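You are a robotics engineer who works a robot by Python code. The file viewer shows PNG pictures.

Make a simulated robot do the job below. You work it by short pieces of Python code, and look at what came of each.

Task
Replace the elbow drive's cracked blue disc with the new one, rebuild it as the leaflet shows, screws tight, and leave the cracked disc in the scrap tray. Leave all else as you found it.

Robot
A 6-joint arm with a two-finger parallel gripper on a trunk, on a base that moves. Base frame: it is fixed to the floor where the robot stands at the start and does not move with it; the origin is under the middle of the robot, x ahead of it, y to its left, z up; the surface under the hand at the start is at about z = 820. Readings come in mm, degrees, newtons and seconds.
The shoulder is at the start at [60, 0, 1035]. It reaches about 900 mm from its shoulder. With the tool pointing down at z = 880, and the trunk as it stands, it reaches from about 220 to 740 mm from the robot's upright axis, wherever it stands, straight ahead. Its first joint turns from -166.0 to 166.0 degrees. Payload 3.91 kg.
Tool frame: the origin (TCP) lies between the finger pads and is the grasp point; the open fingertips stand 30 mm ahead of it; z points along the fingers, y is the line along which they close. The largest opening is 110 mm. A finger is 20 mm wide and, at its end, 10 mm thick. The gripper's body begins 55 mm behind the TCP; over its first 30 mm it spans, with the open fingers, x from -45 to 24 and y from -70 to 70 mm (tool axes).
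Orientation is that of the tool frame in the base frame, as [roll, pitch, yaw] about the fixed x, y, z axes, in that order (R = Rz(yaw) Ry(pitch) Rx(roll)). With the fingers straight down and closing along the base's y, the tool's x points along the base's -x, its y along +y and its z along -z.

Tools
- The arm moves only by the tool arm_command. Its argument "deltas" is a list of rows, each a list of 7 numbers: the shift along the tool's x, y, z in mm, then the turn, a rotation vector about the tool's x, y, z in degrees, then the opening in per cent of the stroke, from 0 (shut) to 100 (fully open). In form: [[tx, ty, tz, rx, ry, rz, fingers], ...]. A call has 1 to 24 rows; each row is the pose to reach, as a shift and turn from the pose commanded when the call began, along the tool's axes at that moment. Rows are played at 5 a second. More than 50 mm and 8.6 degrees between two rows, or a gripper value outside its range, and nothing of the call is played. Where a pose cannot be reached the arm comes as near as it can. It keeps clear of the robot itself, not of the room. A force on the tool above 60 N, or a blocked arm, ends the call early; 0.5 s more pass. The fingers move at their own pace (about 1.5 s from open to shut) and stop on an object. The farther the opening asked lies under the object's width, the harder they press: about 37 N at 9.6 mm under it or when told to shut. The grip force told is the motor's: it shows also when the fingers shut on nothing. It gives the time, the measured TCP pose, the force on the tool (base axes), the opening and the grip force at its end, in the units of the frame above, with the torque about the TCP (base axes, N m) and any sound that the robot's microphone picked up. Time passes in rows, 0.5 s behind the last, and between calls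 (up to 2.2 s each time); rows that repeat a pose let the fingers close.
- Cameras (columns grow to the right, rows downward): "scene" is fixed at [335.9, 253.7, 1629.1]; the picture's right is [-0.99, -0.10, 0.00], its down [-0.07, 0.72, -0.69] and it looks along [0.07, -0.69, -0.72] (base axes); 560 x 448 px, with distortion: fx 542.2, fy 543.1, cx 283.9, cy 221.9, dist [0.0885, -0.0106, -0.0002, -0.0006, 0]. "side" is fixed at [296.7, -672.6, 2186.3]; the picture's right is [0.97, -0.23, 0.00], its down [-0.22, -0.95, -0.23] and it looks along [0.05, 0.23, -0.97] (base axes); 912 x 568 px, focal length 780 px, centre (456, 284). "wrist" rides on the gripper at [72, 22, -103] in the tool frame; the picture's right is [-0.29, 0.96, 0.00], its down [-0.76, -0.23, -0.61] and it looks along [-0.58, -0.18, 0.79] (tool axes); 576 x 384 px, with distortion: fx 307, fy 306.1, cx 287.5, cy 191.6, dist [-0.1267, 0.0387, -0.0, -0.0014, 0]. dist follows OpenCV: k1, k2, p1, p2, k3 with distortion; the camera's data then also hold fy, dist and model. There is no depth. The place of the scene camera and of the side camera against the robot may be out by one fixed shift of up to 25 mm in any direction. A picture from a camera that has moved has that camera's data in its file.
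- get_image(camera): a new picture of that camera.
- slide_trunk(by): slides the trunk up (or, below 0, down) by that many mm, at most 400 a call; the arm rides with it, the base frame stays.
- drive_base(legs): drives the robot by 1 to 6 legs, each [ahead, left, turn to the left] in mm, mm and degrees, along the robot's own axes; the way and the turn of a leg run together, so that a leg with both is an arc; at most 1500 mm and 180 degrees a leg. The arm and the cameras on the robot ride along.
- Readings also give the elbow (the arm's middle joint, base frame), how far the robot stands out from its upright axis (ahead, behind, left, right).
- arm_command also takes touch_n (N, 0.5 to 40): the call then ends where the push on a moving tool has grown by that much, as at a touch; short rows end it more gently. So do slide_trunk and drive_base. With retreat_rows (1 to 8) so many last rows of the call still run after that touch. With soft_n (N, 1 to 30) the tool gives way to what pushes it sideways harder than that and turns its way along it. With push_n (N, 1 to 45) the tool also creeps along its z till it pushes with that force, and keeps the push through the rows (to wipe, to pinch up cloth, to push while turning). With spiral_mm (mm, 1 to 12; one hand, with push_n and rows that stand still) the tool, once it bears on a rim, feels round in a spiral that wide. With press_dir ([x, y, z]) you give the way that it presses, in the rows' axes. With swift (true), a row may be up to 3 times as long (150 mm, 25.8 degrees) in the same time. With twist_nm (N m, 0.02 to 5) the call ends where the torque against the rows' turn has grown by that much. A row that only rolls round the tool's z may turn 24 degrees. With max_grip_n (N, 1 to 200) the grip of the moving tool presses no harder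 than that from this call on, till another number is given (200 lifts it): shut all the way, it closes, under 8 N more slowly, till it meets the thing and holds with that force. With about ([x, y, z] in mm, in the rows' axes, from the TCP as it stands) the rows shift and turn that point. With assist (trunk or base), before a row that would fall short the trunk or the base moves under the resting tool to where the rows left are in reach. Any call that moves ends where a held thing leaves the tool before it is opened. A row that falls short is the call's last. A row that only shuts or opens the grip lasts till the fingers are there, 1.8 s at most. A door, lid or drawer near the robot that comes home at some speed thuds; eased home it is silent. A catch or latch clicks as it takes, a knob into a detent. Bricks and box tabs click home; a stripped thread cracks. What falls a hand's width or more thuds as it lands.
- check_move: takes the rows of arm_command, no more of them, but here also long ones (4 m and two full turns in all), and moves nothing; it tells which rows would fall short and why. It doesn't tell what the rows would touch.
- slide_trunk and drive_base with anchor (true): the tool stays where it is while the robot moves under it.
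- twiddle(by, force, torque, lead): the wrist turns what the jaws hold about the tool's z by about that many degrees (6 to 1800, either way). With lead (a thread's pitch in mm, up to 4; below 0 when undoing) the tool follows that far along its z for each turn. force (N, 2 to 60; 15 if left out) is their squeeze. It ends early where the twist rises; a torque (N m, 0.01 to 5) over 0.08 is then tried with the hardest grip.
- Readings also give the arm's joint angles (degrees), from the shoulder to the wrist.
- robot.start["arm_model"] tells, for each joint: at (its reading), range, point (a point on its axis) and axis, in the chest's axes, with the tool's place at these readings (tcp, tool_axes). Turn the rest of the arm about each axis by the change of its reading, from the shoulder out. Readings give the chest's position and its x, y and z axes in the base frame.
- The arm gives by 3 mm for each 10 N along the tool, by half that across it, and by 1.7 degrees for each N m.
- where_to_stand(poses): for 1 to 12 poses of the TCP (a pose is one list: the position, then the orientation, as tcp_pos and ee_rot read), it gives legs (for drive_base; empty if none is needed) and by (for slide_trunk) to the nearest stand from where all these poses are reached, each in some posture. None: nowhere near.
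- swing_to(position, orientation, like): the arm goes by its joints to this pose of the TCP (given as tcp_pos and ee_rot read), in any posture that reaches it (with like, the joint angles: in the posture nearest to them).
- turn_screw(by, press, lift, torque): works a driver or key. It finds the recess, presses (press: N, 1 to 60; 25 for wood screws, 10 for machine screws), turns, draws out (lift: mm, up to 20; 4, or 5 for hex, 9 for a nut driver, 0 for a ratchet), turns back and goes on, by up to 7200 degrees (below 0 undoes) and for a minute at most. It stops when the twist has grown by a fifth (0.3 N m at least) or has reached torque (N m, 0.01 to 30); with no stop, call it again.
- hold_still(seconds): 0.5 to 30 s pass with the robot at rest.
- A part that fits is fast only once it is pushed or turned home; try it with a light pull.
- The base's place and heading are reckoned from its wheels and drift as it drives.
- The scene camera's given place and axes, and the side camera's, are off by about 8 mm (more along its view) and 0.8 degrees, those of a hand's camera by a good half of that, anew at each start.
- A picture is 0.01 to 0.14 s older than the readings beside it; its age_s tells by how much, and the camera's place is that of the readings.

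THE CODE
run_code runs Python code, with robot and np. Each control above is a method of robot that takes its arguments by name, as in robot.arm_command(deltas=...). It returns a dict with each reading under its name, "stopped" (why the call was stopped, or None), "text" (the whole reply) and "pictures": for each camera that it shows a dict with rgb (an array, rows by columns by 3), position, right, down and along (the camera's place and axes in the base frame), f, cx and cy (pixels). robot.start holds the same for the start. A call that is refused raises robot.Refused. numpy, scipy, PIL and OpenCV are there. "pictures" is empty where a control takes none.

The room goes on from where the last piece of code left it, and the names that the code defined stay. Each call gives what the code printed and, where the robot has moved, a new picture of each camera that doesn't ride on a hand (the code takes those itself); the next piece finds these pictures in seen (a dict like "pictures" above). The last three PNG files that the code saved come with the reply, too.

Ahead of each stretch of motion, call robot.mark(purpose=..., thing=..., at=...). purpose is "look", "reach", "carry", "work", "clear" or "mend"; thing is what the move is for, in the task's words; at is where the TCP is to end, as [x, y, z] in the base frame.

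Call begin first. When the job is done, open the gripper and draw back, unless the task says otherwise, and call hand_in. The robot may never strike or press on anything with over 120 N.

Request:
begin()

```text
The code runs in /workdir/runs/start0.
t: 0.0
tcp_pos: [76.6, -464.0, 1181.6]
ee_rot: [-180.0, 0.0, -179.9]
force: [-0.1, 0.7, 0.2]
wrist_torque: [0.04, 0.01, 0.01]
finger_gap: 110.3
finger_force: 0.1
joint angles: [87.9, 25.0, 0.0, 58.5, 0.0, 96.6, -87.9]
elbow: [64.0, -127.5, 1377.8]
trunk travel left (down, up): [-475.0, 115.0]
robot x, y, heading: [-1.4, -2.4, 0.3]
stands out: [296.0, 296.0, 296.0, 534.0]
chest position: [-1.1, -0.3, 1034.2]
chest axes: [[1.0, 0.0, 0.0003], [0.0, 1.0, 0.0005], [-0.0003, -0.0005, 1.0]]
at 0 s; pictures: scene, side
```

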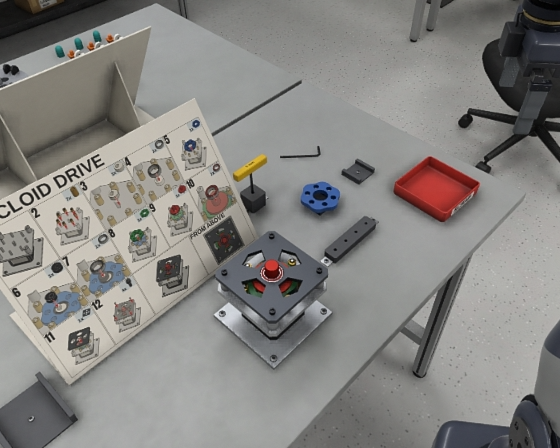

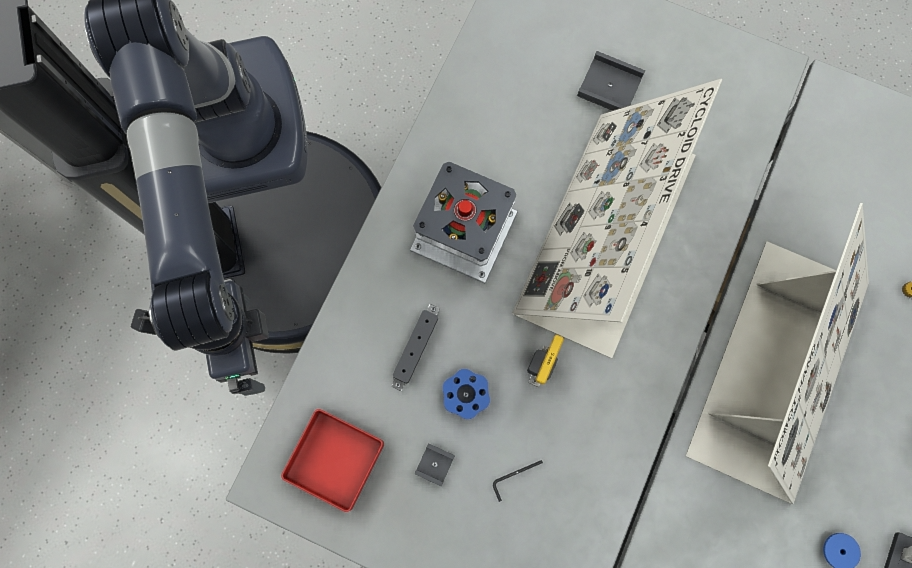

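```python
from PIL import Image
import cv2, json
print(robot.start.keys())
for k,v in robot.start.items():
    if k!='pictures': print(k, v)
P=robot.start['pictures']
for k,v in P.items():
    print(k,{a:(b if a!='rgb' else b.shape) for a,b in v.items()})
def crop(img,box,s,name):
    im=Image.fromarray(img).crop(box)
    im=im.resize((int(im.width*s),int(im.height*s)),Image.LANCZOS); im.save(name)
crop(P['scene']['rgb'],(0,90,260,390),4,'a.png')
crop(P['side']['rgb'],(380,140,700,520),3,'b.png')
w=robot.get_image(camera='wrist')
print(w.keys())
Image.fromarray(w['pictures']['wrist']['rgb']).save('c.png')
```

```text
dict_keys(['stopped', 'text', 't', 'tcp_pos', 'ee_rot', 'force', 'wrist_torque', 'finger_gap', 'finger_force', 'joint angles', 'elbow', 'trunk travel left (down, up)', 'robot x, y, heading', 'stands out', 'chest position', 'chest axes', 'pictures', 'arm_model'])
stopped None
text t: 0.0
tcp_pos: [76.6, -464.0, 1181.6]
ee_rot: [-180.0, 0.0, -179.9]
force: [-0.1, 0.7, 0.2]
wrist_torque: [0.04, 0.01, 0.01]
finger_gap: 110.3
finger_force: 0.1
joint angles: [87.9, 25.0, 0.0, 58.5, 0.0, 96.6, -87.9]
elbow: [64.0, -127.5, 1377.8]
trunk travel left (down, up): [-475.0, 115.0]
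robot x, y, heading: [-1.4, -2.4, 0.3]
stands out: [296.0, 296.0, 296.0, 534.0]
chest position: [-1.1, -0.3, 1034.2]
chest axes: [[1.0, 0.0, 0.0003], [0.0, 1.0, 0.0005], [-0.0003, -0.0005, 1.0]]
t 0.0
tcp_pos [76.6, -464.0, 1181.6]
ee_rot [-180.0, 0.0, -179.9]
force [-0.1, 0.7, 0.2]
wrist_torque [0.04, 0.01, 0.01]
finger_gap 110.3
finger_force 0.1
joint angles [87.9, 25.0, 0.0, 58.5, 0.0, 96.6, -87.9]
elbow [64.0, -127.5, 1377.8]
trunk travel left (down, up) [-475.0, 115.0]
robot x, y, heading [-1.4, -2.4, 0.3]
stands out [296.0, 296.0, 296.0, 534.0]
chest position [-1.1, -0.3, 1034.2]
chest axes [[1.0, 0.0, 0.0003], [0.0, 1.0, 0.0005], [-0.0003, -0.0005, 1.0]]
arm_model {'at': [87.94, 24.96, 0.0, 58.47, 0.0, 96.57, -87.94], 'range': [[-164.0, 164.0], [-84.0, 118.0], [0.0, 0.0], [2.0, 152.0], [-164.0, 164.0], [-115.0, 115.0], [-172.0, 172.0]], 'point': [[60.2, 0.5, -165.5], [60.3, 0.6, 0.1], [61.9, -45.4, 99.2], [64.9, -125.6, 342.9], [68.9, -235.8, 325.4], [77.0, -462.6, 351.7], [77.0, -462.6, 281.7]], 'axis': [[-0.0003, -0.0005, -1.0], [0.9994, 0.0359, -0.0003], [0.0, 0.0, 0.0], [0.9994, 0.0359, -0.0003], [0.0357, -0.9927, 0.1149], [0.9994, 0.0359, -0.0004], [-0.0003, -0.0005, -1.0]], 'slides': [False, False, False, False, False, False, False], 'tcp': [77.0, -462.7, 146.7], 'tool_axes': [[-1.0, 0.0, 0.0003], [0.0, 1.0, -0.0005], [-0.0003, -0.0005, -1.0]]}
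scene {'position': array([ 335.9,  253.7, 1629.1]), 'right': array([-0.9947, -0.1025,  0.    ]), 'down': array([-0.0743,  0.7207, -0.6892]), 'along': array([ 0.0707, -0.6856, -0.7246]), 'f': 542.2, 'cx': 283.9, 'cy': 221.9, 'fy': 543.1, 'dist': array([ 0.0885, -0.0106, -0.0002, -0.0006,  0.    ]), 'model': 'radial', 'age_s': 0.107, 'rgb': (448, 560, 3)}
wrist {'position': array([   3.3, -441.9, 1283.7]), 'right': array([2.914e-01, 9.566e-01, 2.000e-04]), 'down': array([ 0.7596, -0.2316,  0.6077]), 'along': array([ 0.5814, -0.177 , -0.7941]), 'f': 307.0, 'cx': 287.5, 'cy': 191.6, 'fy': 306.1, 'dist': array([-0.1267,  0.0387, -0.    , -0.0014,  0.    ]), 'model': 'radial', 'age_s': 0.109, 'rgb': (384, 576, 3)}
side {'position': array([ 296.7, -672.6, 2186.3]), 'right': array([ 0.9738, -0.2276,  0.    ]), 'down': array([-0.2214, -0.9471, -0.2322]), 'along': array([ 0.0528,  0.2261, -0.9727]), 'f': 780.3, 'cx': 456.0, 'cy': 284.0, 'age_s': 0.117, 'rgb': (568, 912, 3)}
dict_keys(['stopped', 'text', 'taken', 'pictures'])
at 0 s; pictures: a.png, b.png, c.png
```

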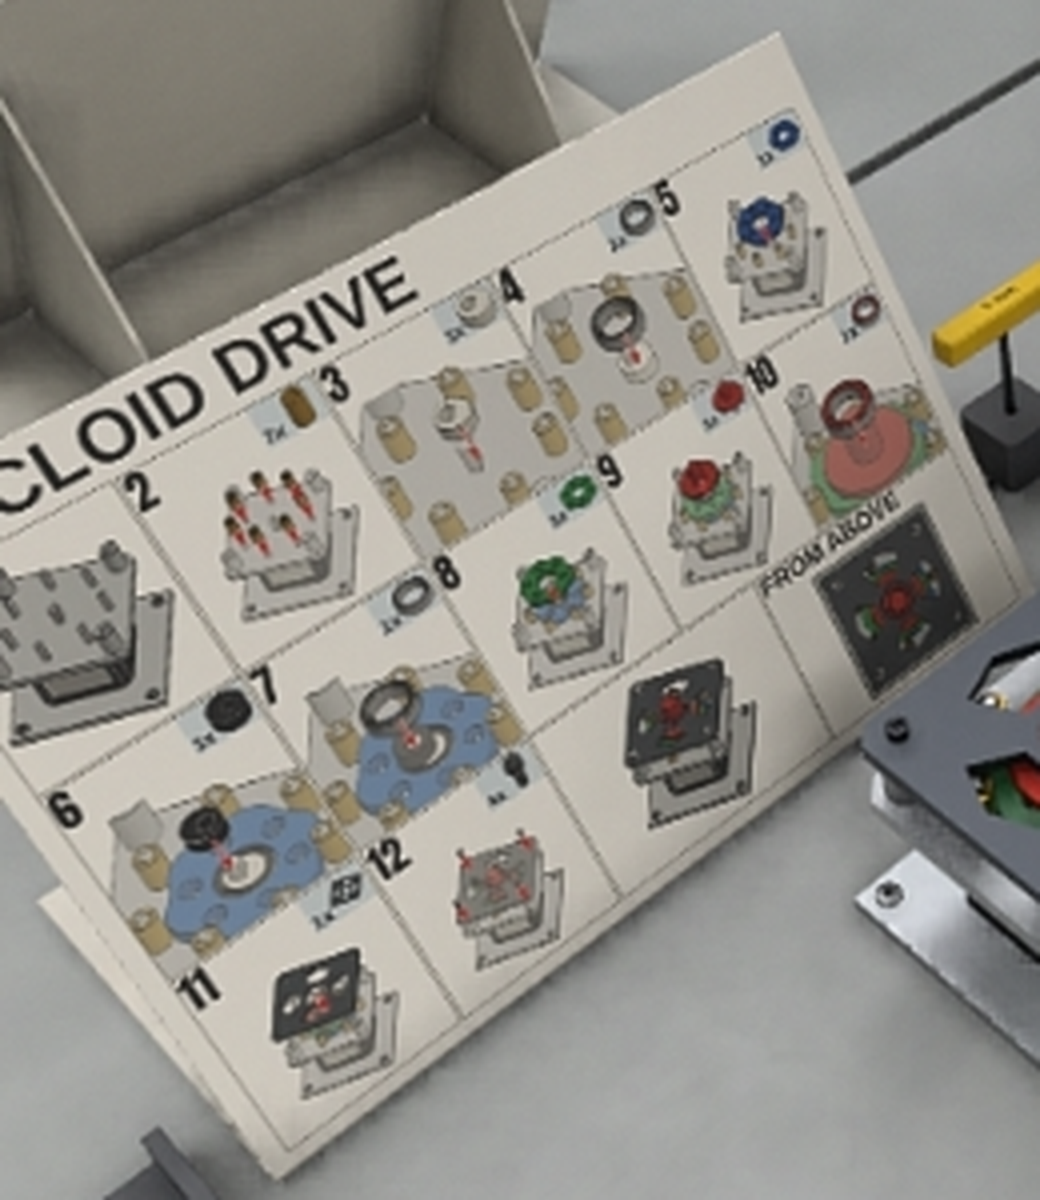

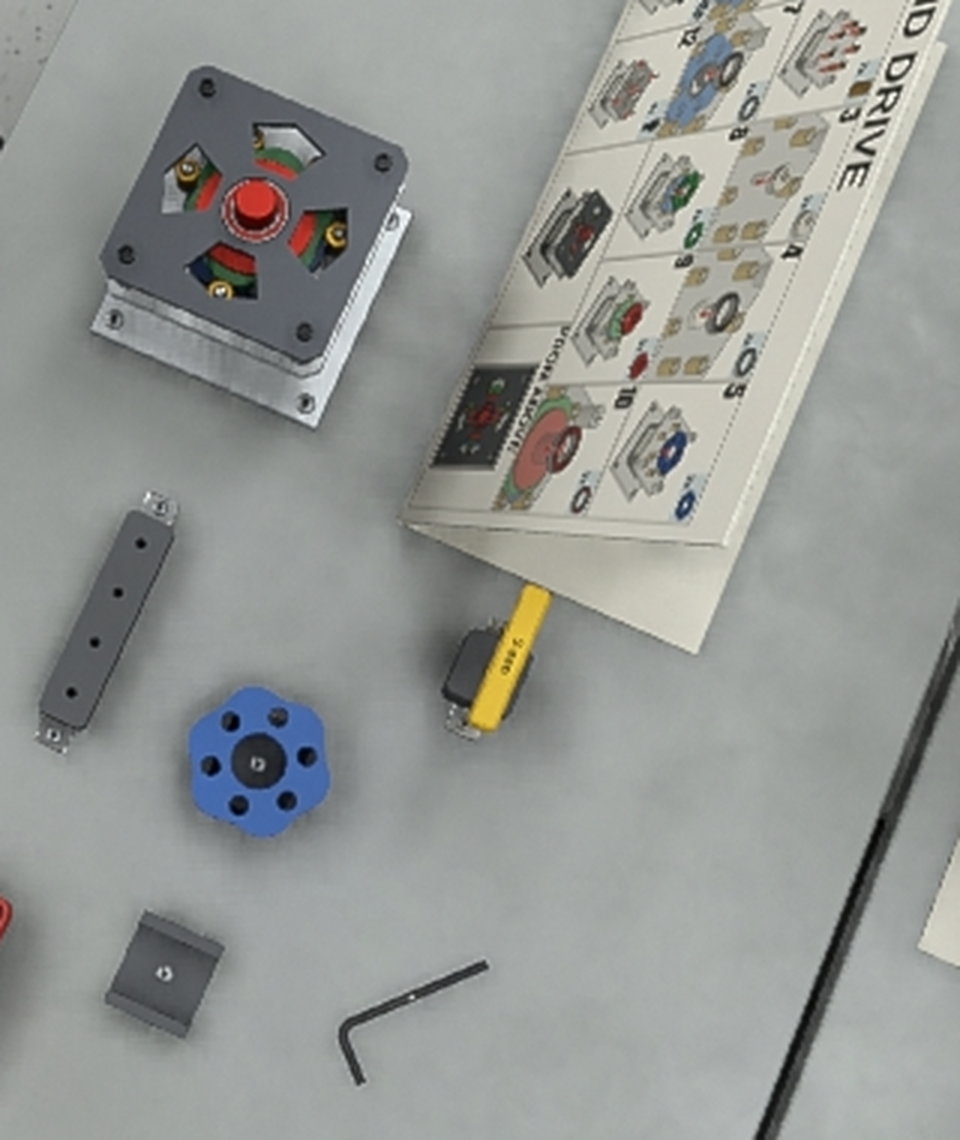

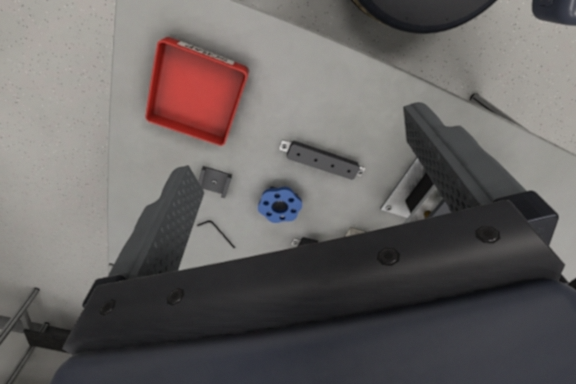

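```python
from scipy.spatial.transform import Rotation as Rot
from scipy.optimize import least_squares
np.set_printoptions(precision=2,suppress=True,linewidth=160)
def KD(c):
    K=np.array([[c['f'],0,c['cx']],[0,c.get('fy',c['f']),c['cy']],[0,0,1.]])
    return K,np.array(c.get('dist',np.zeros(5)),float)
def CR(c): return np.array([c['right'],c['down'],c['along']],float)
def ray(c,uv):
    K,D=KD(c)
    p=cv2.undistortPointsIter(np.array([[uv]],float),K,D,None,None,(3,50,1e-9))[0,0]
    d=CR(c).T@np.array([p[0],p[1],1]); return np.array(c['position'],float),d/np.linalg.norm(d)
def onz(c,uv,z):
    o,d=ray(c,uv); return o+d*(z-o[2])/d[2]
def proj(c,X):
    X=np.atleast_2d(np.array(X,float)); K,D=KD(c)
    Y=(X-c['position'])@CR(c).T
    return cv2.projectPoints(Y,np.zeros(3),np.zeros(3),K,D)[0][:,0]
def tri(obs):
    A=np.zeros((3,3));b=np.zeros(3);L=[]
    for c,uv in obs:
        o,d=ray(c,uv);M=np.eye(3)-np.outer(d,d);A+=M;b+=M@o;L.append((o,M))
    X=np.linalg.solve(A,b); return X,[round(float(np.linalg.norm(M@(X-o))),2) for o,M in L]
def avgpic(cam,n=8):
    L=[robot.get_image(camera=cam)['pictures'][cam] for i in range(n)]
    c=dict(L[-1]); c['rgb']=np.clip(np.mean([l['rgb'].astype(float) for l in L],0)+.5,0,255).astype(np.uint8); 
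    c['sd']=float(np.std([l['rgb'].astype(float) for l in L],0).mean()); return c
S0=avgpic('scene');D0=avgpic('side');W0=avgpic('wrist')
print(S0['sd'],D0['sd'],W0['sd'])
from PIL import ImageDraw
def zoom(c,box,s,name,pts=None,grid=10,gam=1.0):
    img=c['rgb'] if isinstance(c,dict) else c
    if gam!=1: img=(255*(img/255.)**gam).astype(np.uint8)
    im=Image.fromarray(img).crop(box)
    im=im.resize((int(im.width*s),int(im.height*s)),Image.BICUBIC)
    d=ImageDraw.Draw(im)
    if grid:
        for u in range((box[0]//grid+1)*grid,box[2],grid):
            x=(u-box[0]+.5)*s; d.line([(x,0),(x,6)],fill=(255,255,0)); d.text((x+2,6),str(u),fill=(255,255,0))
        for v in range((box[1]//grid+1)*grid,box[3],grid):
            y=(v-box[1]+.5)*s; d.line([(0,y),(6,y)],fill=(255,255,0)); d.text((8,y-5),str(v),fill=(255,255,0))
    if pts is not None:
        for p in pts:
            x=(p[0]-box[0]+.5)*s;y=(p[1]-box[1]+.5)*s; d.ellipse([x-1.5,y-1.5,x+1.5,y+1.5],fill=(255,0,255))
    im.save(name); return im
zoom(S0,(200,130,400,380),5,'a.png')
zoom(D0,(380,150,580,430),5,'b.png')
zoom(W0,(140,30,460,260),4,'c.png')
```

```text
0.6945742370185208 0.7052076299995395 6.597861686898568
at 0 s; pictures: a.png, b.png, c.png
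```

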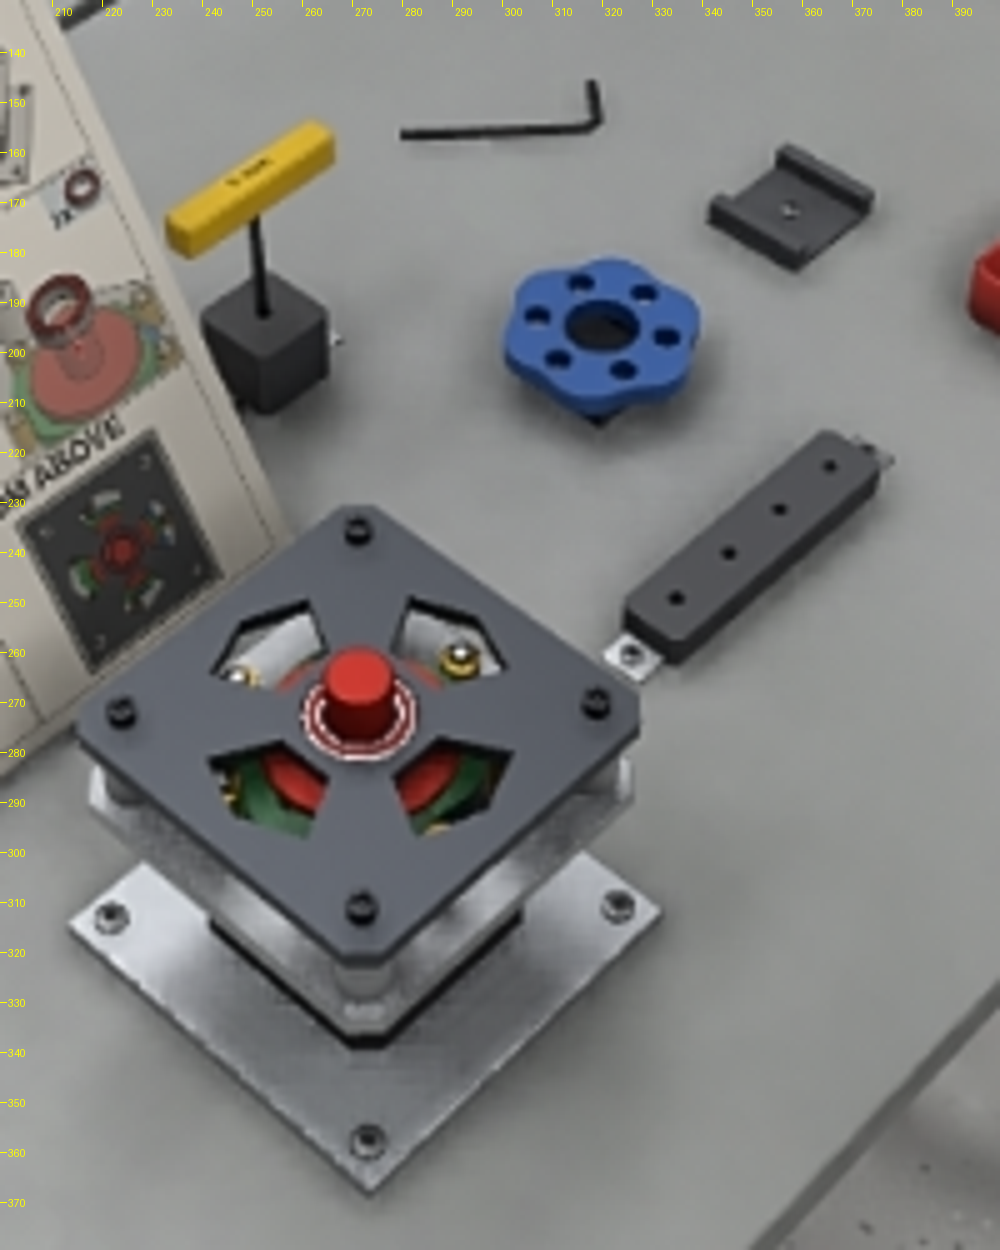

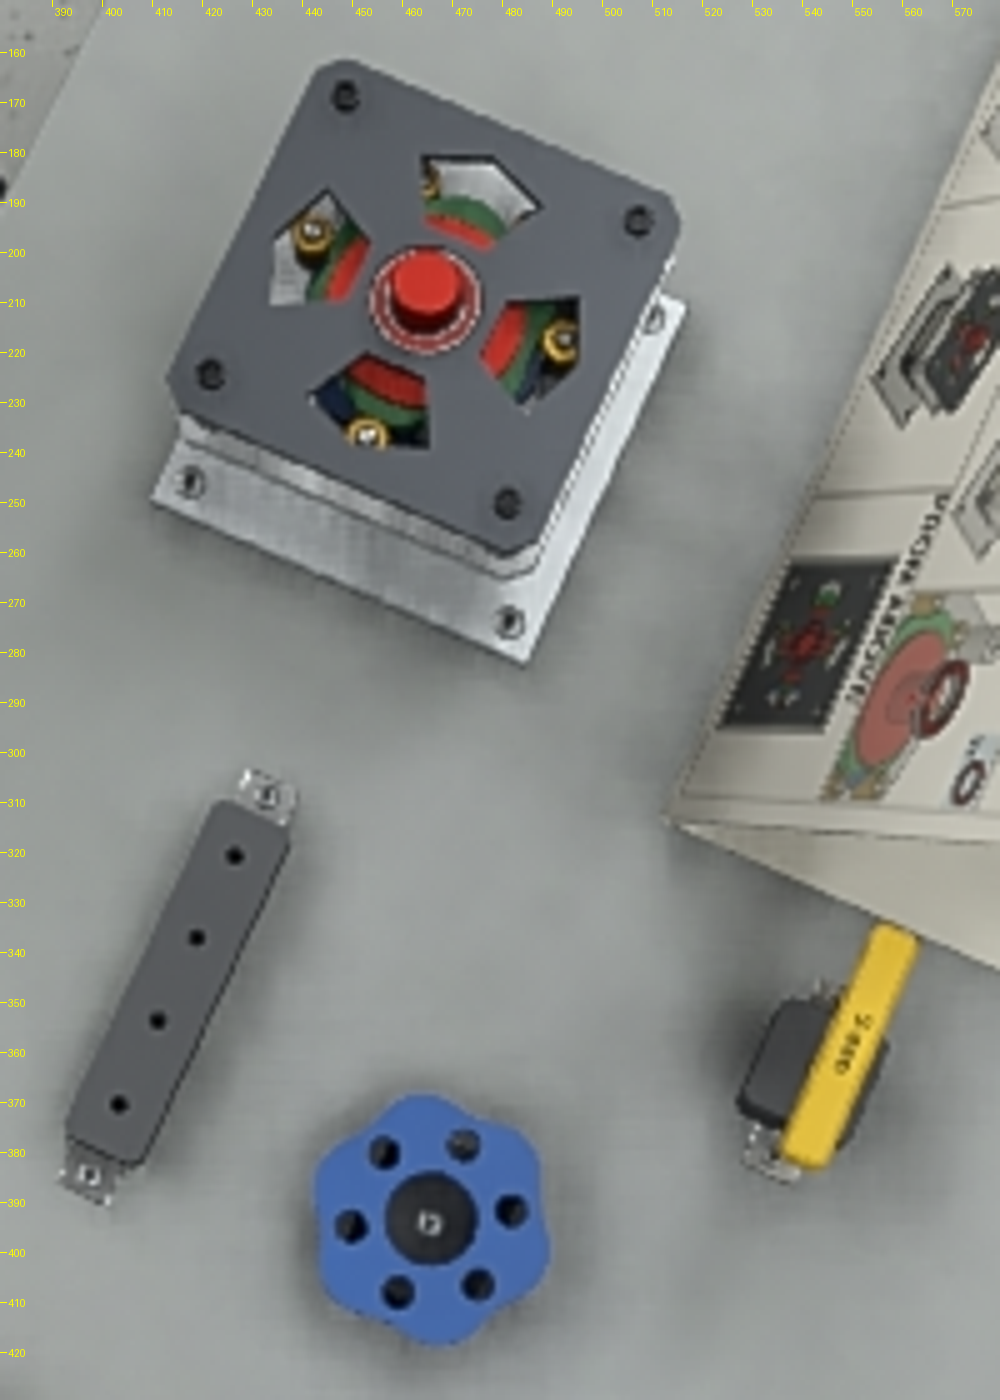

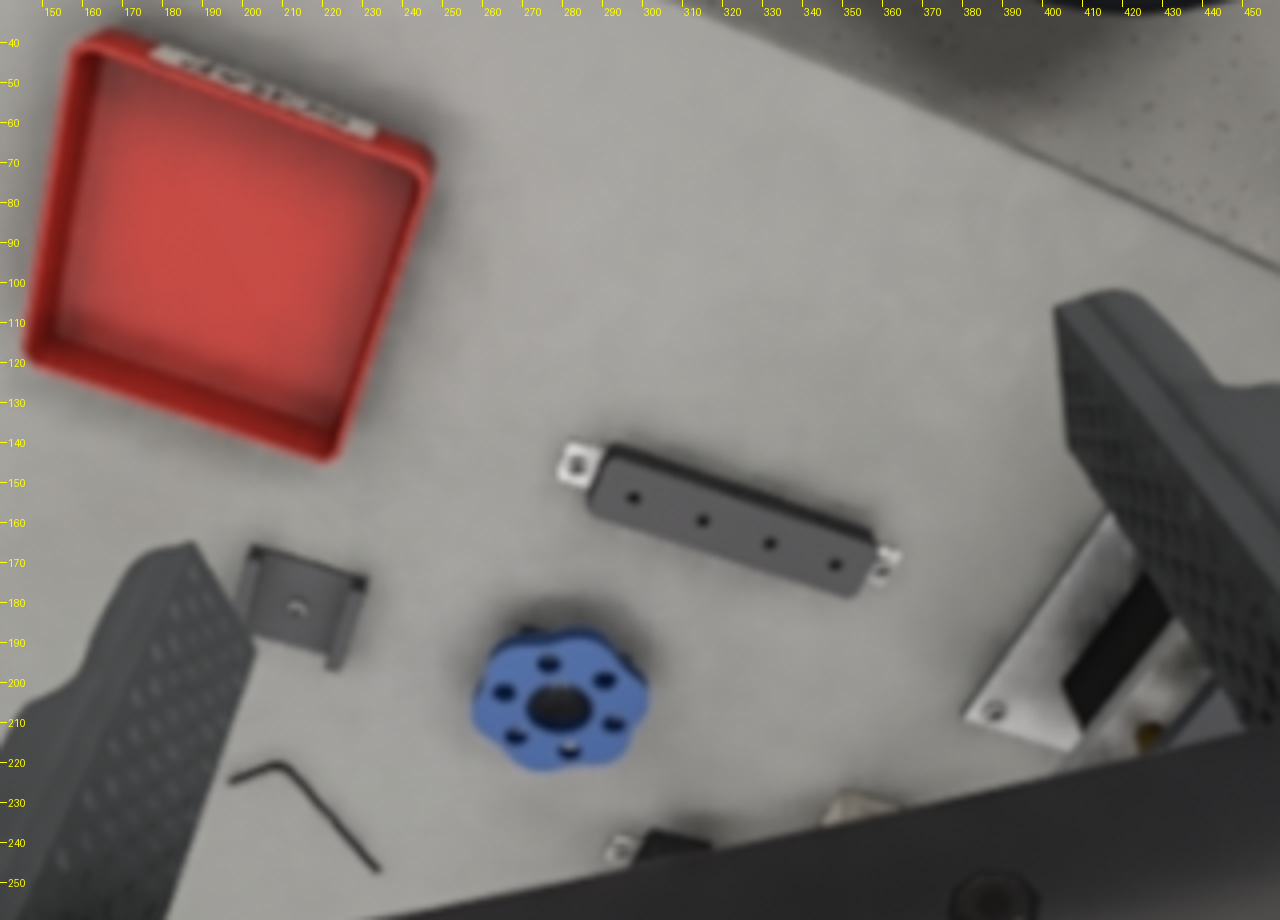

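```python
def zp(box,s,x,y): return (box[0]+x/s-.5, box[1]+y/s-.5)
bs,bd,bw=(200,130),(380,150),(140,30)
pts={
'rack1':(zp(bs,5,677,598),zp(bd,5,235,856),zp(bw,4,835,565)),
'rack2':(zp(bs,5,729,553),zp(bd,5,197,938),zp(bw,4,770,543)),
'rack3':(zp(bs,5,780,509),zp(bd,5,158,1021),zp(bw,4,703,520)),
'rack4':(zp(bs,5,830,466),zp(bd,5,119,1104),zp(bw,4,633,497)),
'rackbolt':(zp(bs,5,632,655),zp(bd,5,266,795),zp(bw,4,883,568)),
'disc':(zp(bs,5,602,326),zp(bd,5,431,1218),zp(bw,4,559,706)),
'foot1':(zp(bs,5,618,906),zp(bd,5,190,482),None),
'foot2':(None,zp(bd,5,509,622),None),
'foot3':(zp(bs,5,112,916),zp(bd,5,652,318),None),
'sA':(zp(bs,5,362,906),zp(bd,5,346,95),None),
'sB':(zp(bs,5,121,711),zp(bd,5,638,220),None),
'sC':(zp(bs,5,358,528),zp(bd,5,508,502),None),
'sD':(zp(bs,5,596,701),zp(bd,5,210,373),None),
'hub':(zp(bs,5,359,676),zp(bd,5,427,283),None),
'T':(zp(bs,5,250,172),zp(bd,5,853,1043),None),
'small':(zp(bs,5,790,210),(380+165/3-.5,140+973/3-.5),zp(bw,4,297,608)),
'ft':(None,zp(bd,5,509,622),zp(bw,4,993,711)),
'ft2':(zp(bs,5,618,906),zp(bd,5,190,482),zp(bw,4,993,711)),
}
for k,v in pts.items():
    o=[(c,u) for c,u in zip((S0,D0,W0),v) if u is not None]
    if len(o)>1:
        print(k,tri(o), [tri([o[i],o[j]])[0] for i,j in ((0,1),(0,2),(1,2))] if len(o)==3 else '')
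for nm,uv in dict(tray=(333,460),big=(610,85),Lkey=(517,472),leafL=(516,314),leafR=(612,356),edge1=(227,498),edge2=(475,0)).items(): print(nm,onz(D0,uv,820))
```

```text
rack1 (array([ 306.32, -420.69,  853.65]), [2.6, 6.0, 6.1]) [array([ 306.6 , -415.88,  857.92]), array([ 309.18, -426.08,  847.24]), array([ 303.01, -421.68,  860.02])]
rack2 (array([ 287.29, -445.31,  853.94]), [2.78, 5.52, 5.62]) [array([ 287.67, -440.87,  857.45]), array([ 290.08, -450.59,  847.57]), array([ 283.87, -446.14,  861.01])]
rack3 (array([ 268.07, -469.88,  854.35]), [2.95, 5.01, 5.04]) [array([ 268.54, -465.92,  857.16]), array([ 270.78, -475.02,  848.09]), array([ 264.62, -470.47,  861.89])]
rack4 (array([ 248.9 , -494.48,  855.  ]), [2.99, 4.67, 4.77]) [array([ 249.43, -490.78,  857.26]), array([ 251.46, -499.72,  848.65]), array([ 245.56, -494.83,  862.98])]
rackbolt (array([ 321.73, -400.13,  842.71]), [2.48, 6.29, 6.34]) [array([ 321.91, -395.15,  847.62]), array([ 324.63, -405.51,  836.23]), array([ 318.55, -401.18,  848.52])]
disc (array([ 342.35, -556.58,  860.91]), [2.94, 3.86, 4.06]) [array([ 343.28, -553.18,  864.63]), array([ 344.89, -561.94,  855.55]), array([ 339.85, -556.19,  863.13])]
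foot1 (array([ 320.99, -279.52,  853.4 ]), [2.71, 2.71]) 
foot3 (array([ 493.63, -257.56,  854.2 ]), [0.69, 0.69]) 
sA (array([ 397.83, -193.77,  966.98]), [1.76, 1.76]) 
sB (array([ 481.34, -258.26,  966.06]), [1.1, 1.1]) 
sC (array([ 417.17, -342.44,  965.07]), [1.46, 1.46]) 
sD (array([ 333.56, -277.72,  965.36]), [2.66, 2.66]) 
hub (array([ 407.59, -268.4 ,  979.85]), [1.6, 1.6]) 
T (array([ 483.28, -537.19,  947.81]), [0.8, 0.8]) 
small (array([ 265.56, -655.75,  845.23]), [2.53, 2.25, 1.94]) [array([ 266.07, -654.3 ,  845.99]), array([ 267.61, -659.91,  840.93]), array([ 263.38, -655.04,  848.76])]
ft (array([ 416.45, -361.09,  846.96]), [7.34, 7.34]) 
ft2 (array([ 335.78, -314.97,  880.49]), [46.08, 32.0, 71.33]) [array([ 320.99, -279.52,  853.4 ]), array([ 356.09, -336.29,  849.12]), array([ 311.37, -352.59,  971.85])]
tray [  95.92 -608.15  820.  ]
big [747.58 -40.34 820.  ]
Lkey [ 397.1  -699.01  820.  ]
leafL [ 462.56 -432.94  820.  ]
leafR [ 608.76 -544.5   820.  ]
edge1 [ -90.51 -628.9   820.  ]
edge2 [538.36 196.95 820.  ]
at 0 s; pictures: none, as the robot has not moved
```

```python
def RT(rpy): return Rot.from_euler('xyz',rpy,degrees=True)
def Rdown(yaw): return RT([180,0,yaw])
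st=robot.start
def row_to(p,R,g,st_=None):
    s=st_ or st
    R0=RT(s['ee_rot']);p0=np.array(s['tcp_pos'],float)
    return list(R0.inv().apply(np.array(p,float)-p0))+list((R0.inv()*R).as_rotvec(degrees=True))+[g]
for p,y in (([483,-537,1030],-127),([483,-537,930],-127),([747,-40,860],-127),([735,-45,900],143),([266,-656,850],-127),([407,-268,1080],-127)):
    r=robot.check_move(deltas=[row_to(p,Rdown(y),100)]); print(p,r['text'])
print(robot.where_to_stand(poses=[[483,-537,1030,180,0,-127],[483,-537,930,180,0,-127],[747,-40,860,180,0,-127],[266,-656,850,180,0,-127],[96,-608,860,180,0,-127],[407,-268,1080,180,0,-127]])['text'])
zoom(D0,(560,35,660,125),8,'a.png',gam=.7)
zoom(S0,(0,360,100,448),8,'b.png',gam=.7)
# rectify leaflet from side
src=np.float32([[637,110],[721,79],[627,321],[516,314]])
zoom(D0,(505,70,730,330),5,'c.png',grid=0).rotate(115,expand=True,resample=Image.BICUBIC).save('c.png')
```

```text
[483, -537, 1030] would fall short: row 1 (row 1: joint 3 at its end (1 is at the shoulder); short by 19.0 mm and 2.0 degrees; the last pose is in reach with the trunk moved by 50.0 mm; with assist the robot looks for a place from which the rows are in reach)
[483, -537, 930] every row is in reach
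[747, -40, 860] every row is in reach
[735, -45, 900] every row is in reach
[266, -656, 850] every row is in reach
[407, -268, 1080] every row is in reach
legs: [[150.0, -75.0, 0.0]]
by: 100.0
at 0 s; pictures: scene, side, a.png, b.png, c.png
```

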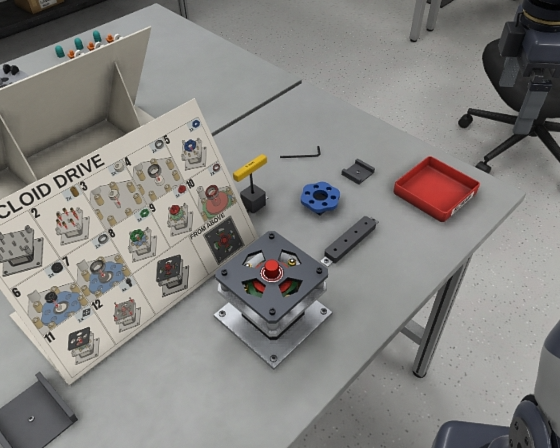

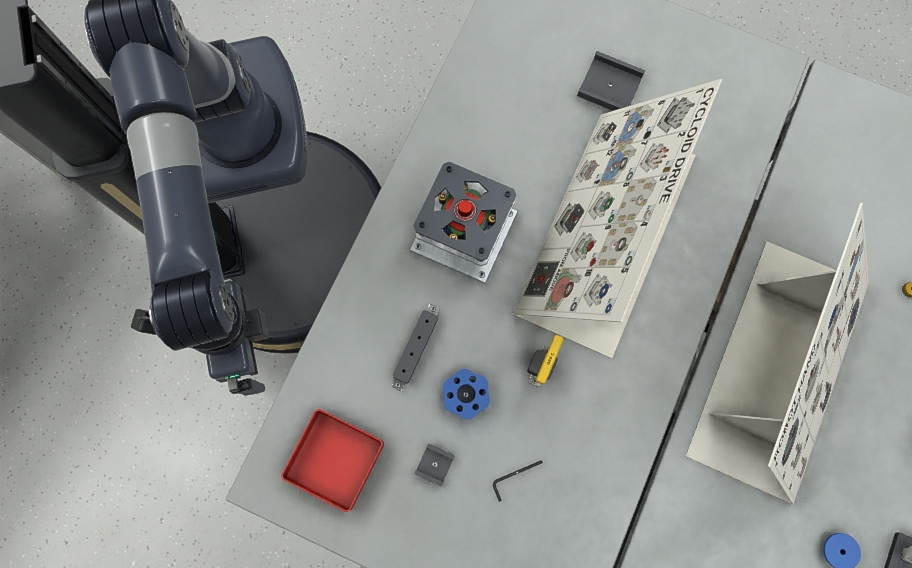

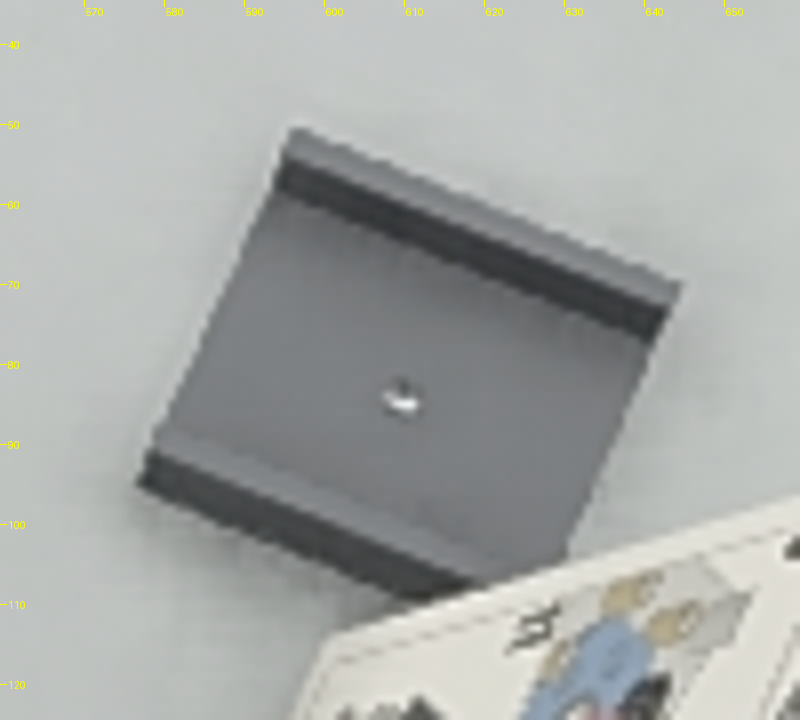

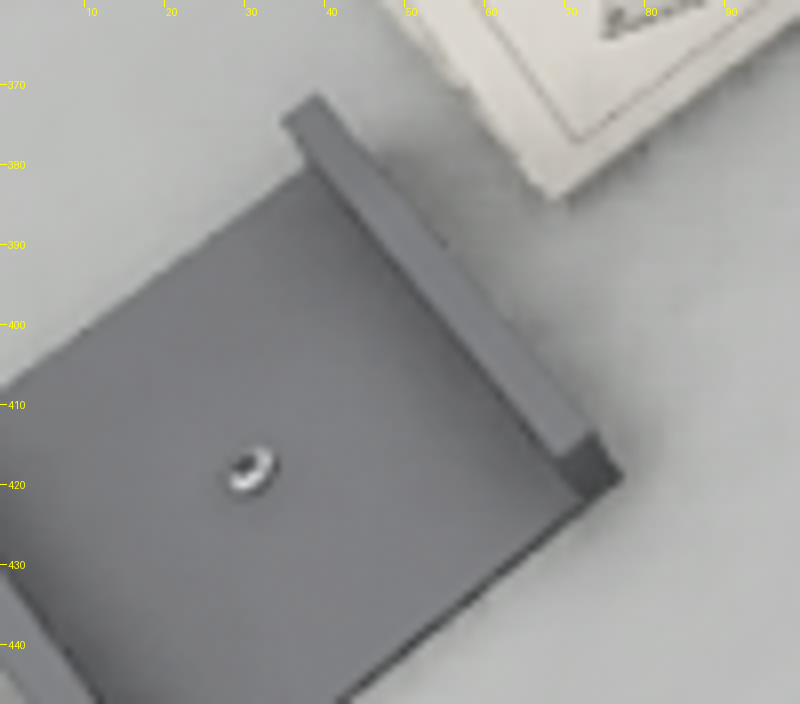

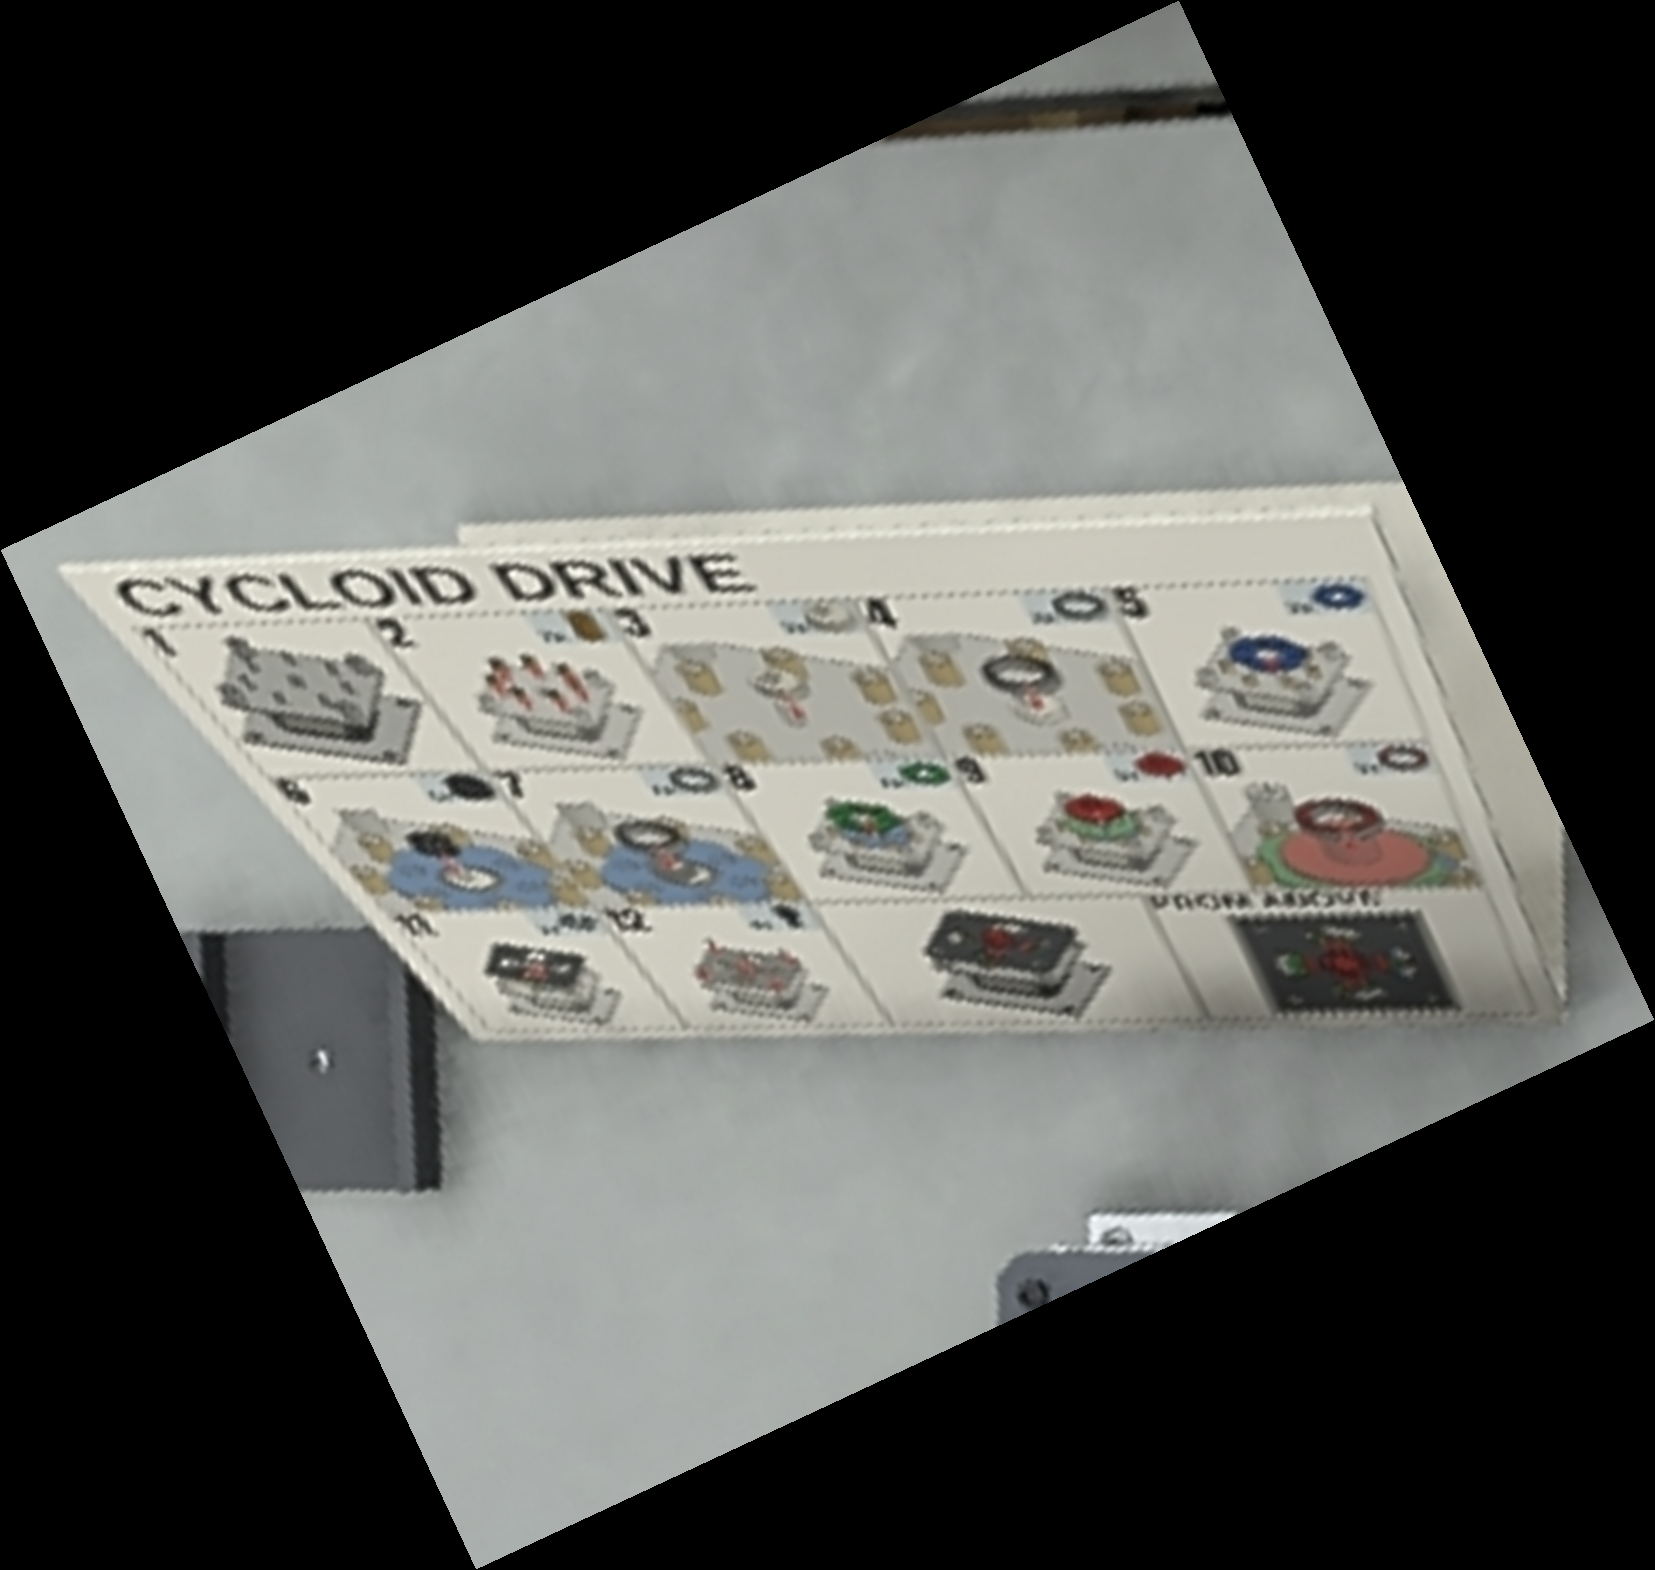

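```python
U=np.array([0.605,0.796,0]);N=np.array([0.796,-0.605,0])
def un(p): p=np.array(p);return np.array([p@U,p@N,p[2]])
for uv in [(305,170),(290,60),(268,38),(295,183)]:
    print(uv,onz(D0,uv,870),onz(D0,uv,750))
print('leg foot',un(onz(S0,(420,372),20)), 'base rim',un(onz(D0,(378,190),250)),un(onz(D0,(340,142),250)))
print('edge',un(onz(D0,(227,498),835)),un(onz(D0,(475,0),835)))
zoom(S0,(280,150,560,448),3,'a.png',grid=20,gam=.7)
zoom(D0,(0,0,420,420),2.5,'b.png',grid=20,gam=.7)
```

```text
(305, 170) [151.86 -99.81 870.  ] [138.66 -47.59 750.  ]
(290, 60) [164.77 121.21 870.  ] [152.75 193.58 750.  ]
(268, 38) [132.77 175.46 870.  ] [117.83 252.77 750.  ]
(295, 183) [ 129.88 -120.12  870.  ] [114.67 -69.75 750.  ]
leg foot [-525.69  386.35   20.  ] base rim [214.09 163.89 250.  ] [295.15  13.23 250.  ]
edge [-553.17  312.11  835.  ] [473.27 313.04 835.  ]
at 0 s; pictures: a.png, b.png
```

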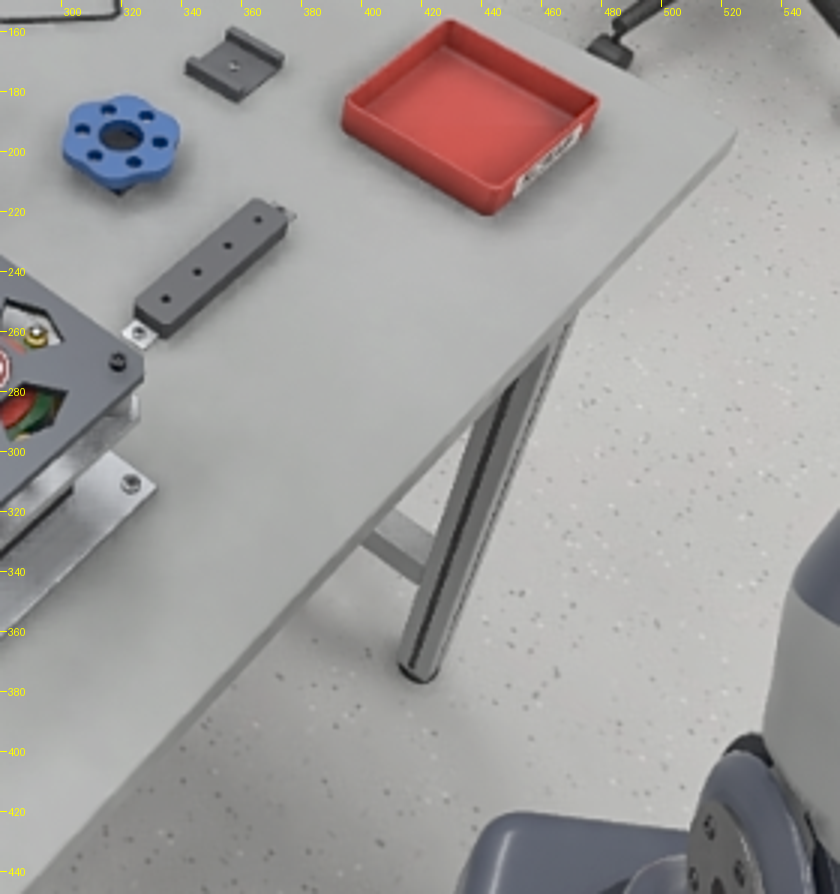

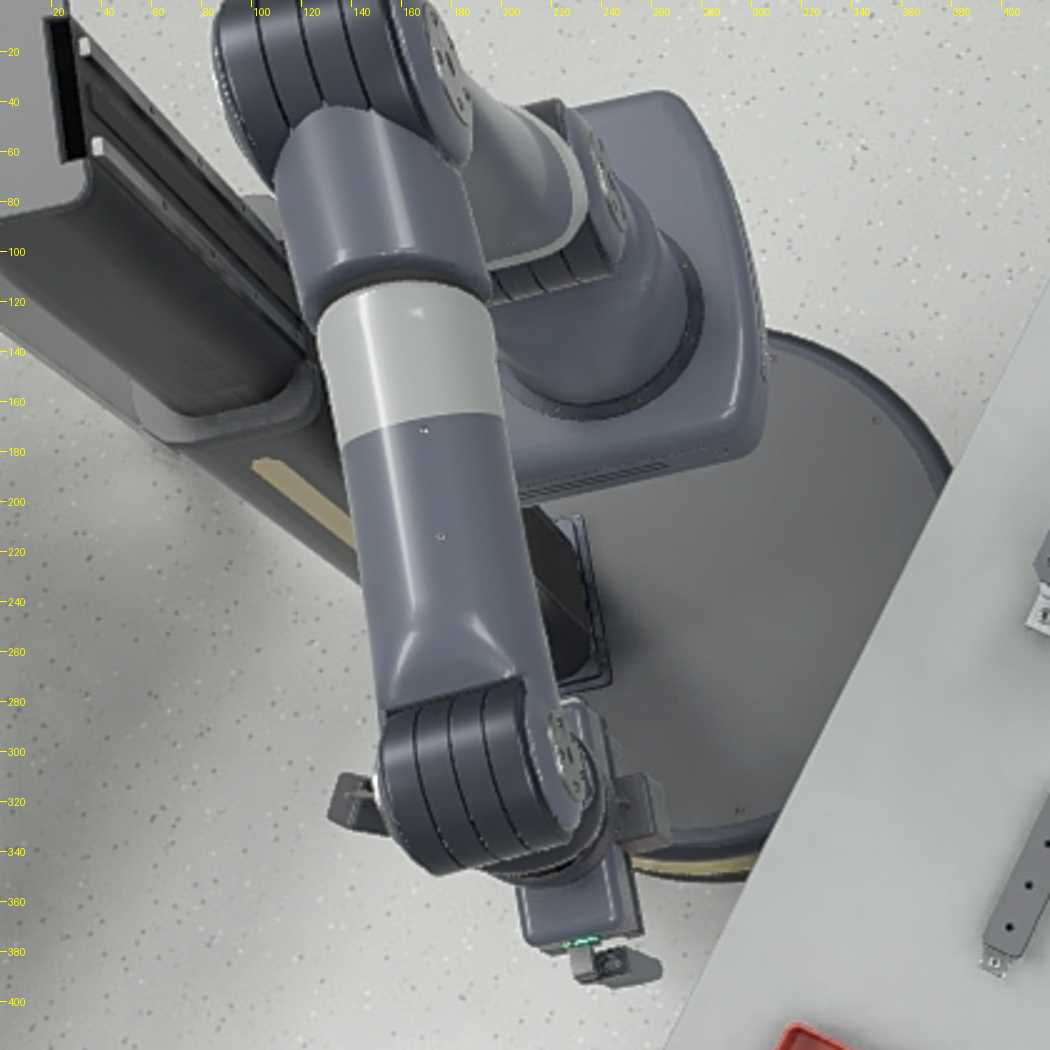

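```python
LOG=[]
def upd(r,show=True):
    global st
    if 'tcp_pos' in r: st=r; LOG.append({k:v for k,v in r.items() if k!='pictures'})
    if show: print(r['text'])
    return r
robot.mark(purpose='reach',thing='T-handle hex key (stand facing the bench)',at=[77,-464,1182])
r=upd(robot.drive_base(legs=[[65,0,-37]],anchor=True))
```

```text
t: 5.6
tcp_pos: [76.3, -461.8, 1181.2]
ee_rot: [179.8, 0.1, 180.0]
force: [0.7, 0.3, -0.5]
wrist_torque: [0.03, 0.01, 0.0]
finger_gap: 110.3
finger_force: 0.1
joint angles: [57.5, 16.0, 0.0, 70.1, 0.0, 94.1, -94.5]
elbow: [99.9, -126.7, 1391.9]
trunk travel left (down, up): [-475.0, 115.0]
robot x, y, heading: [61.7, -15.8, -37.2]
stands out: [333.0, 296.0, 296.0, 407.0]
chest position: [60.1, -19.5, 1035.4]
chest axes: [[0.7989, -0.6015, 0.0001], [0.6015, 0.7989, 0.0002], [-0.0002, -0.0001, 1.0]]
at 6 s; pictures: scene, side
```

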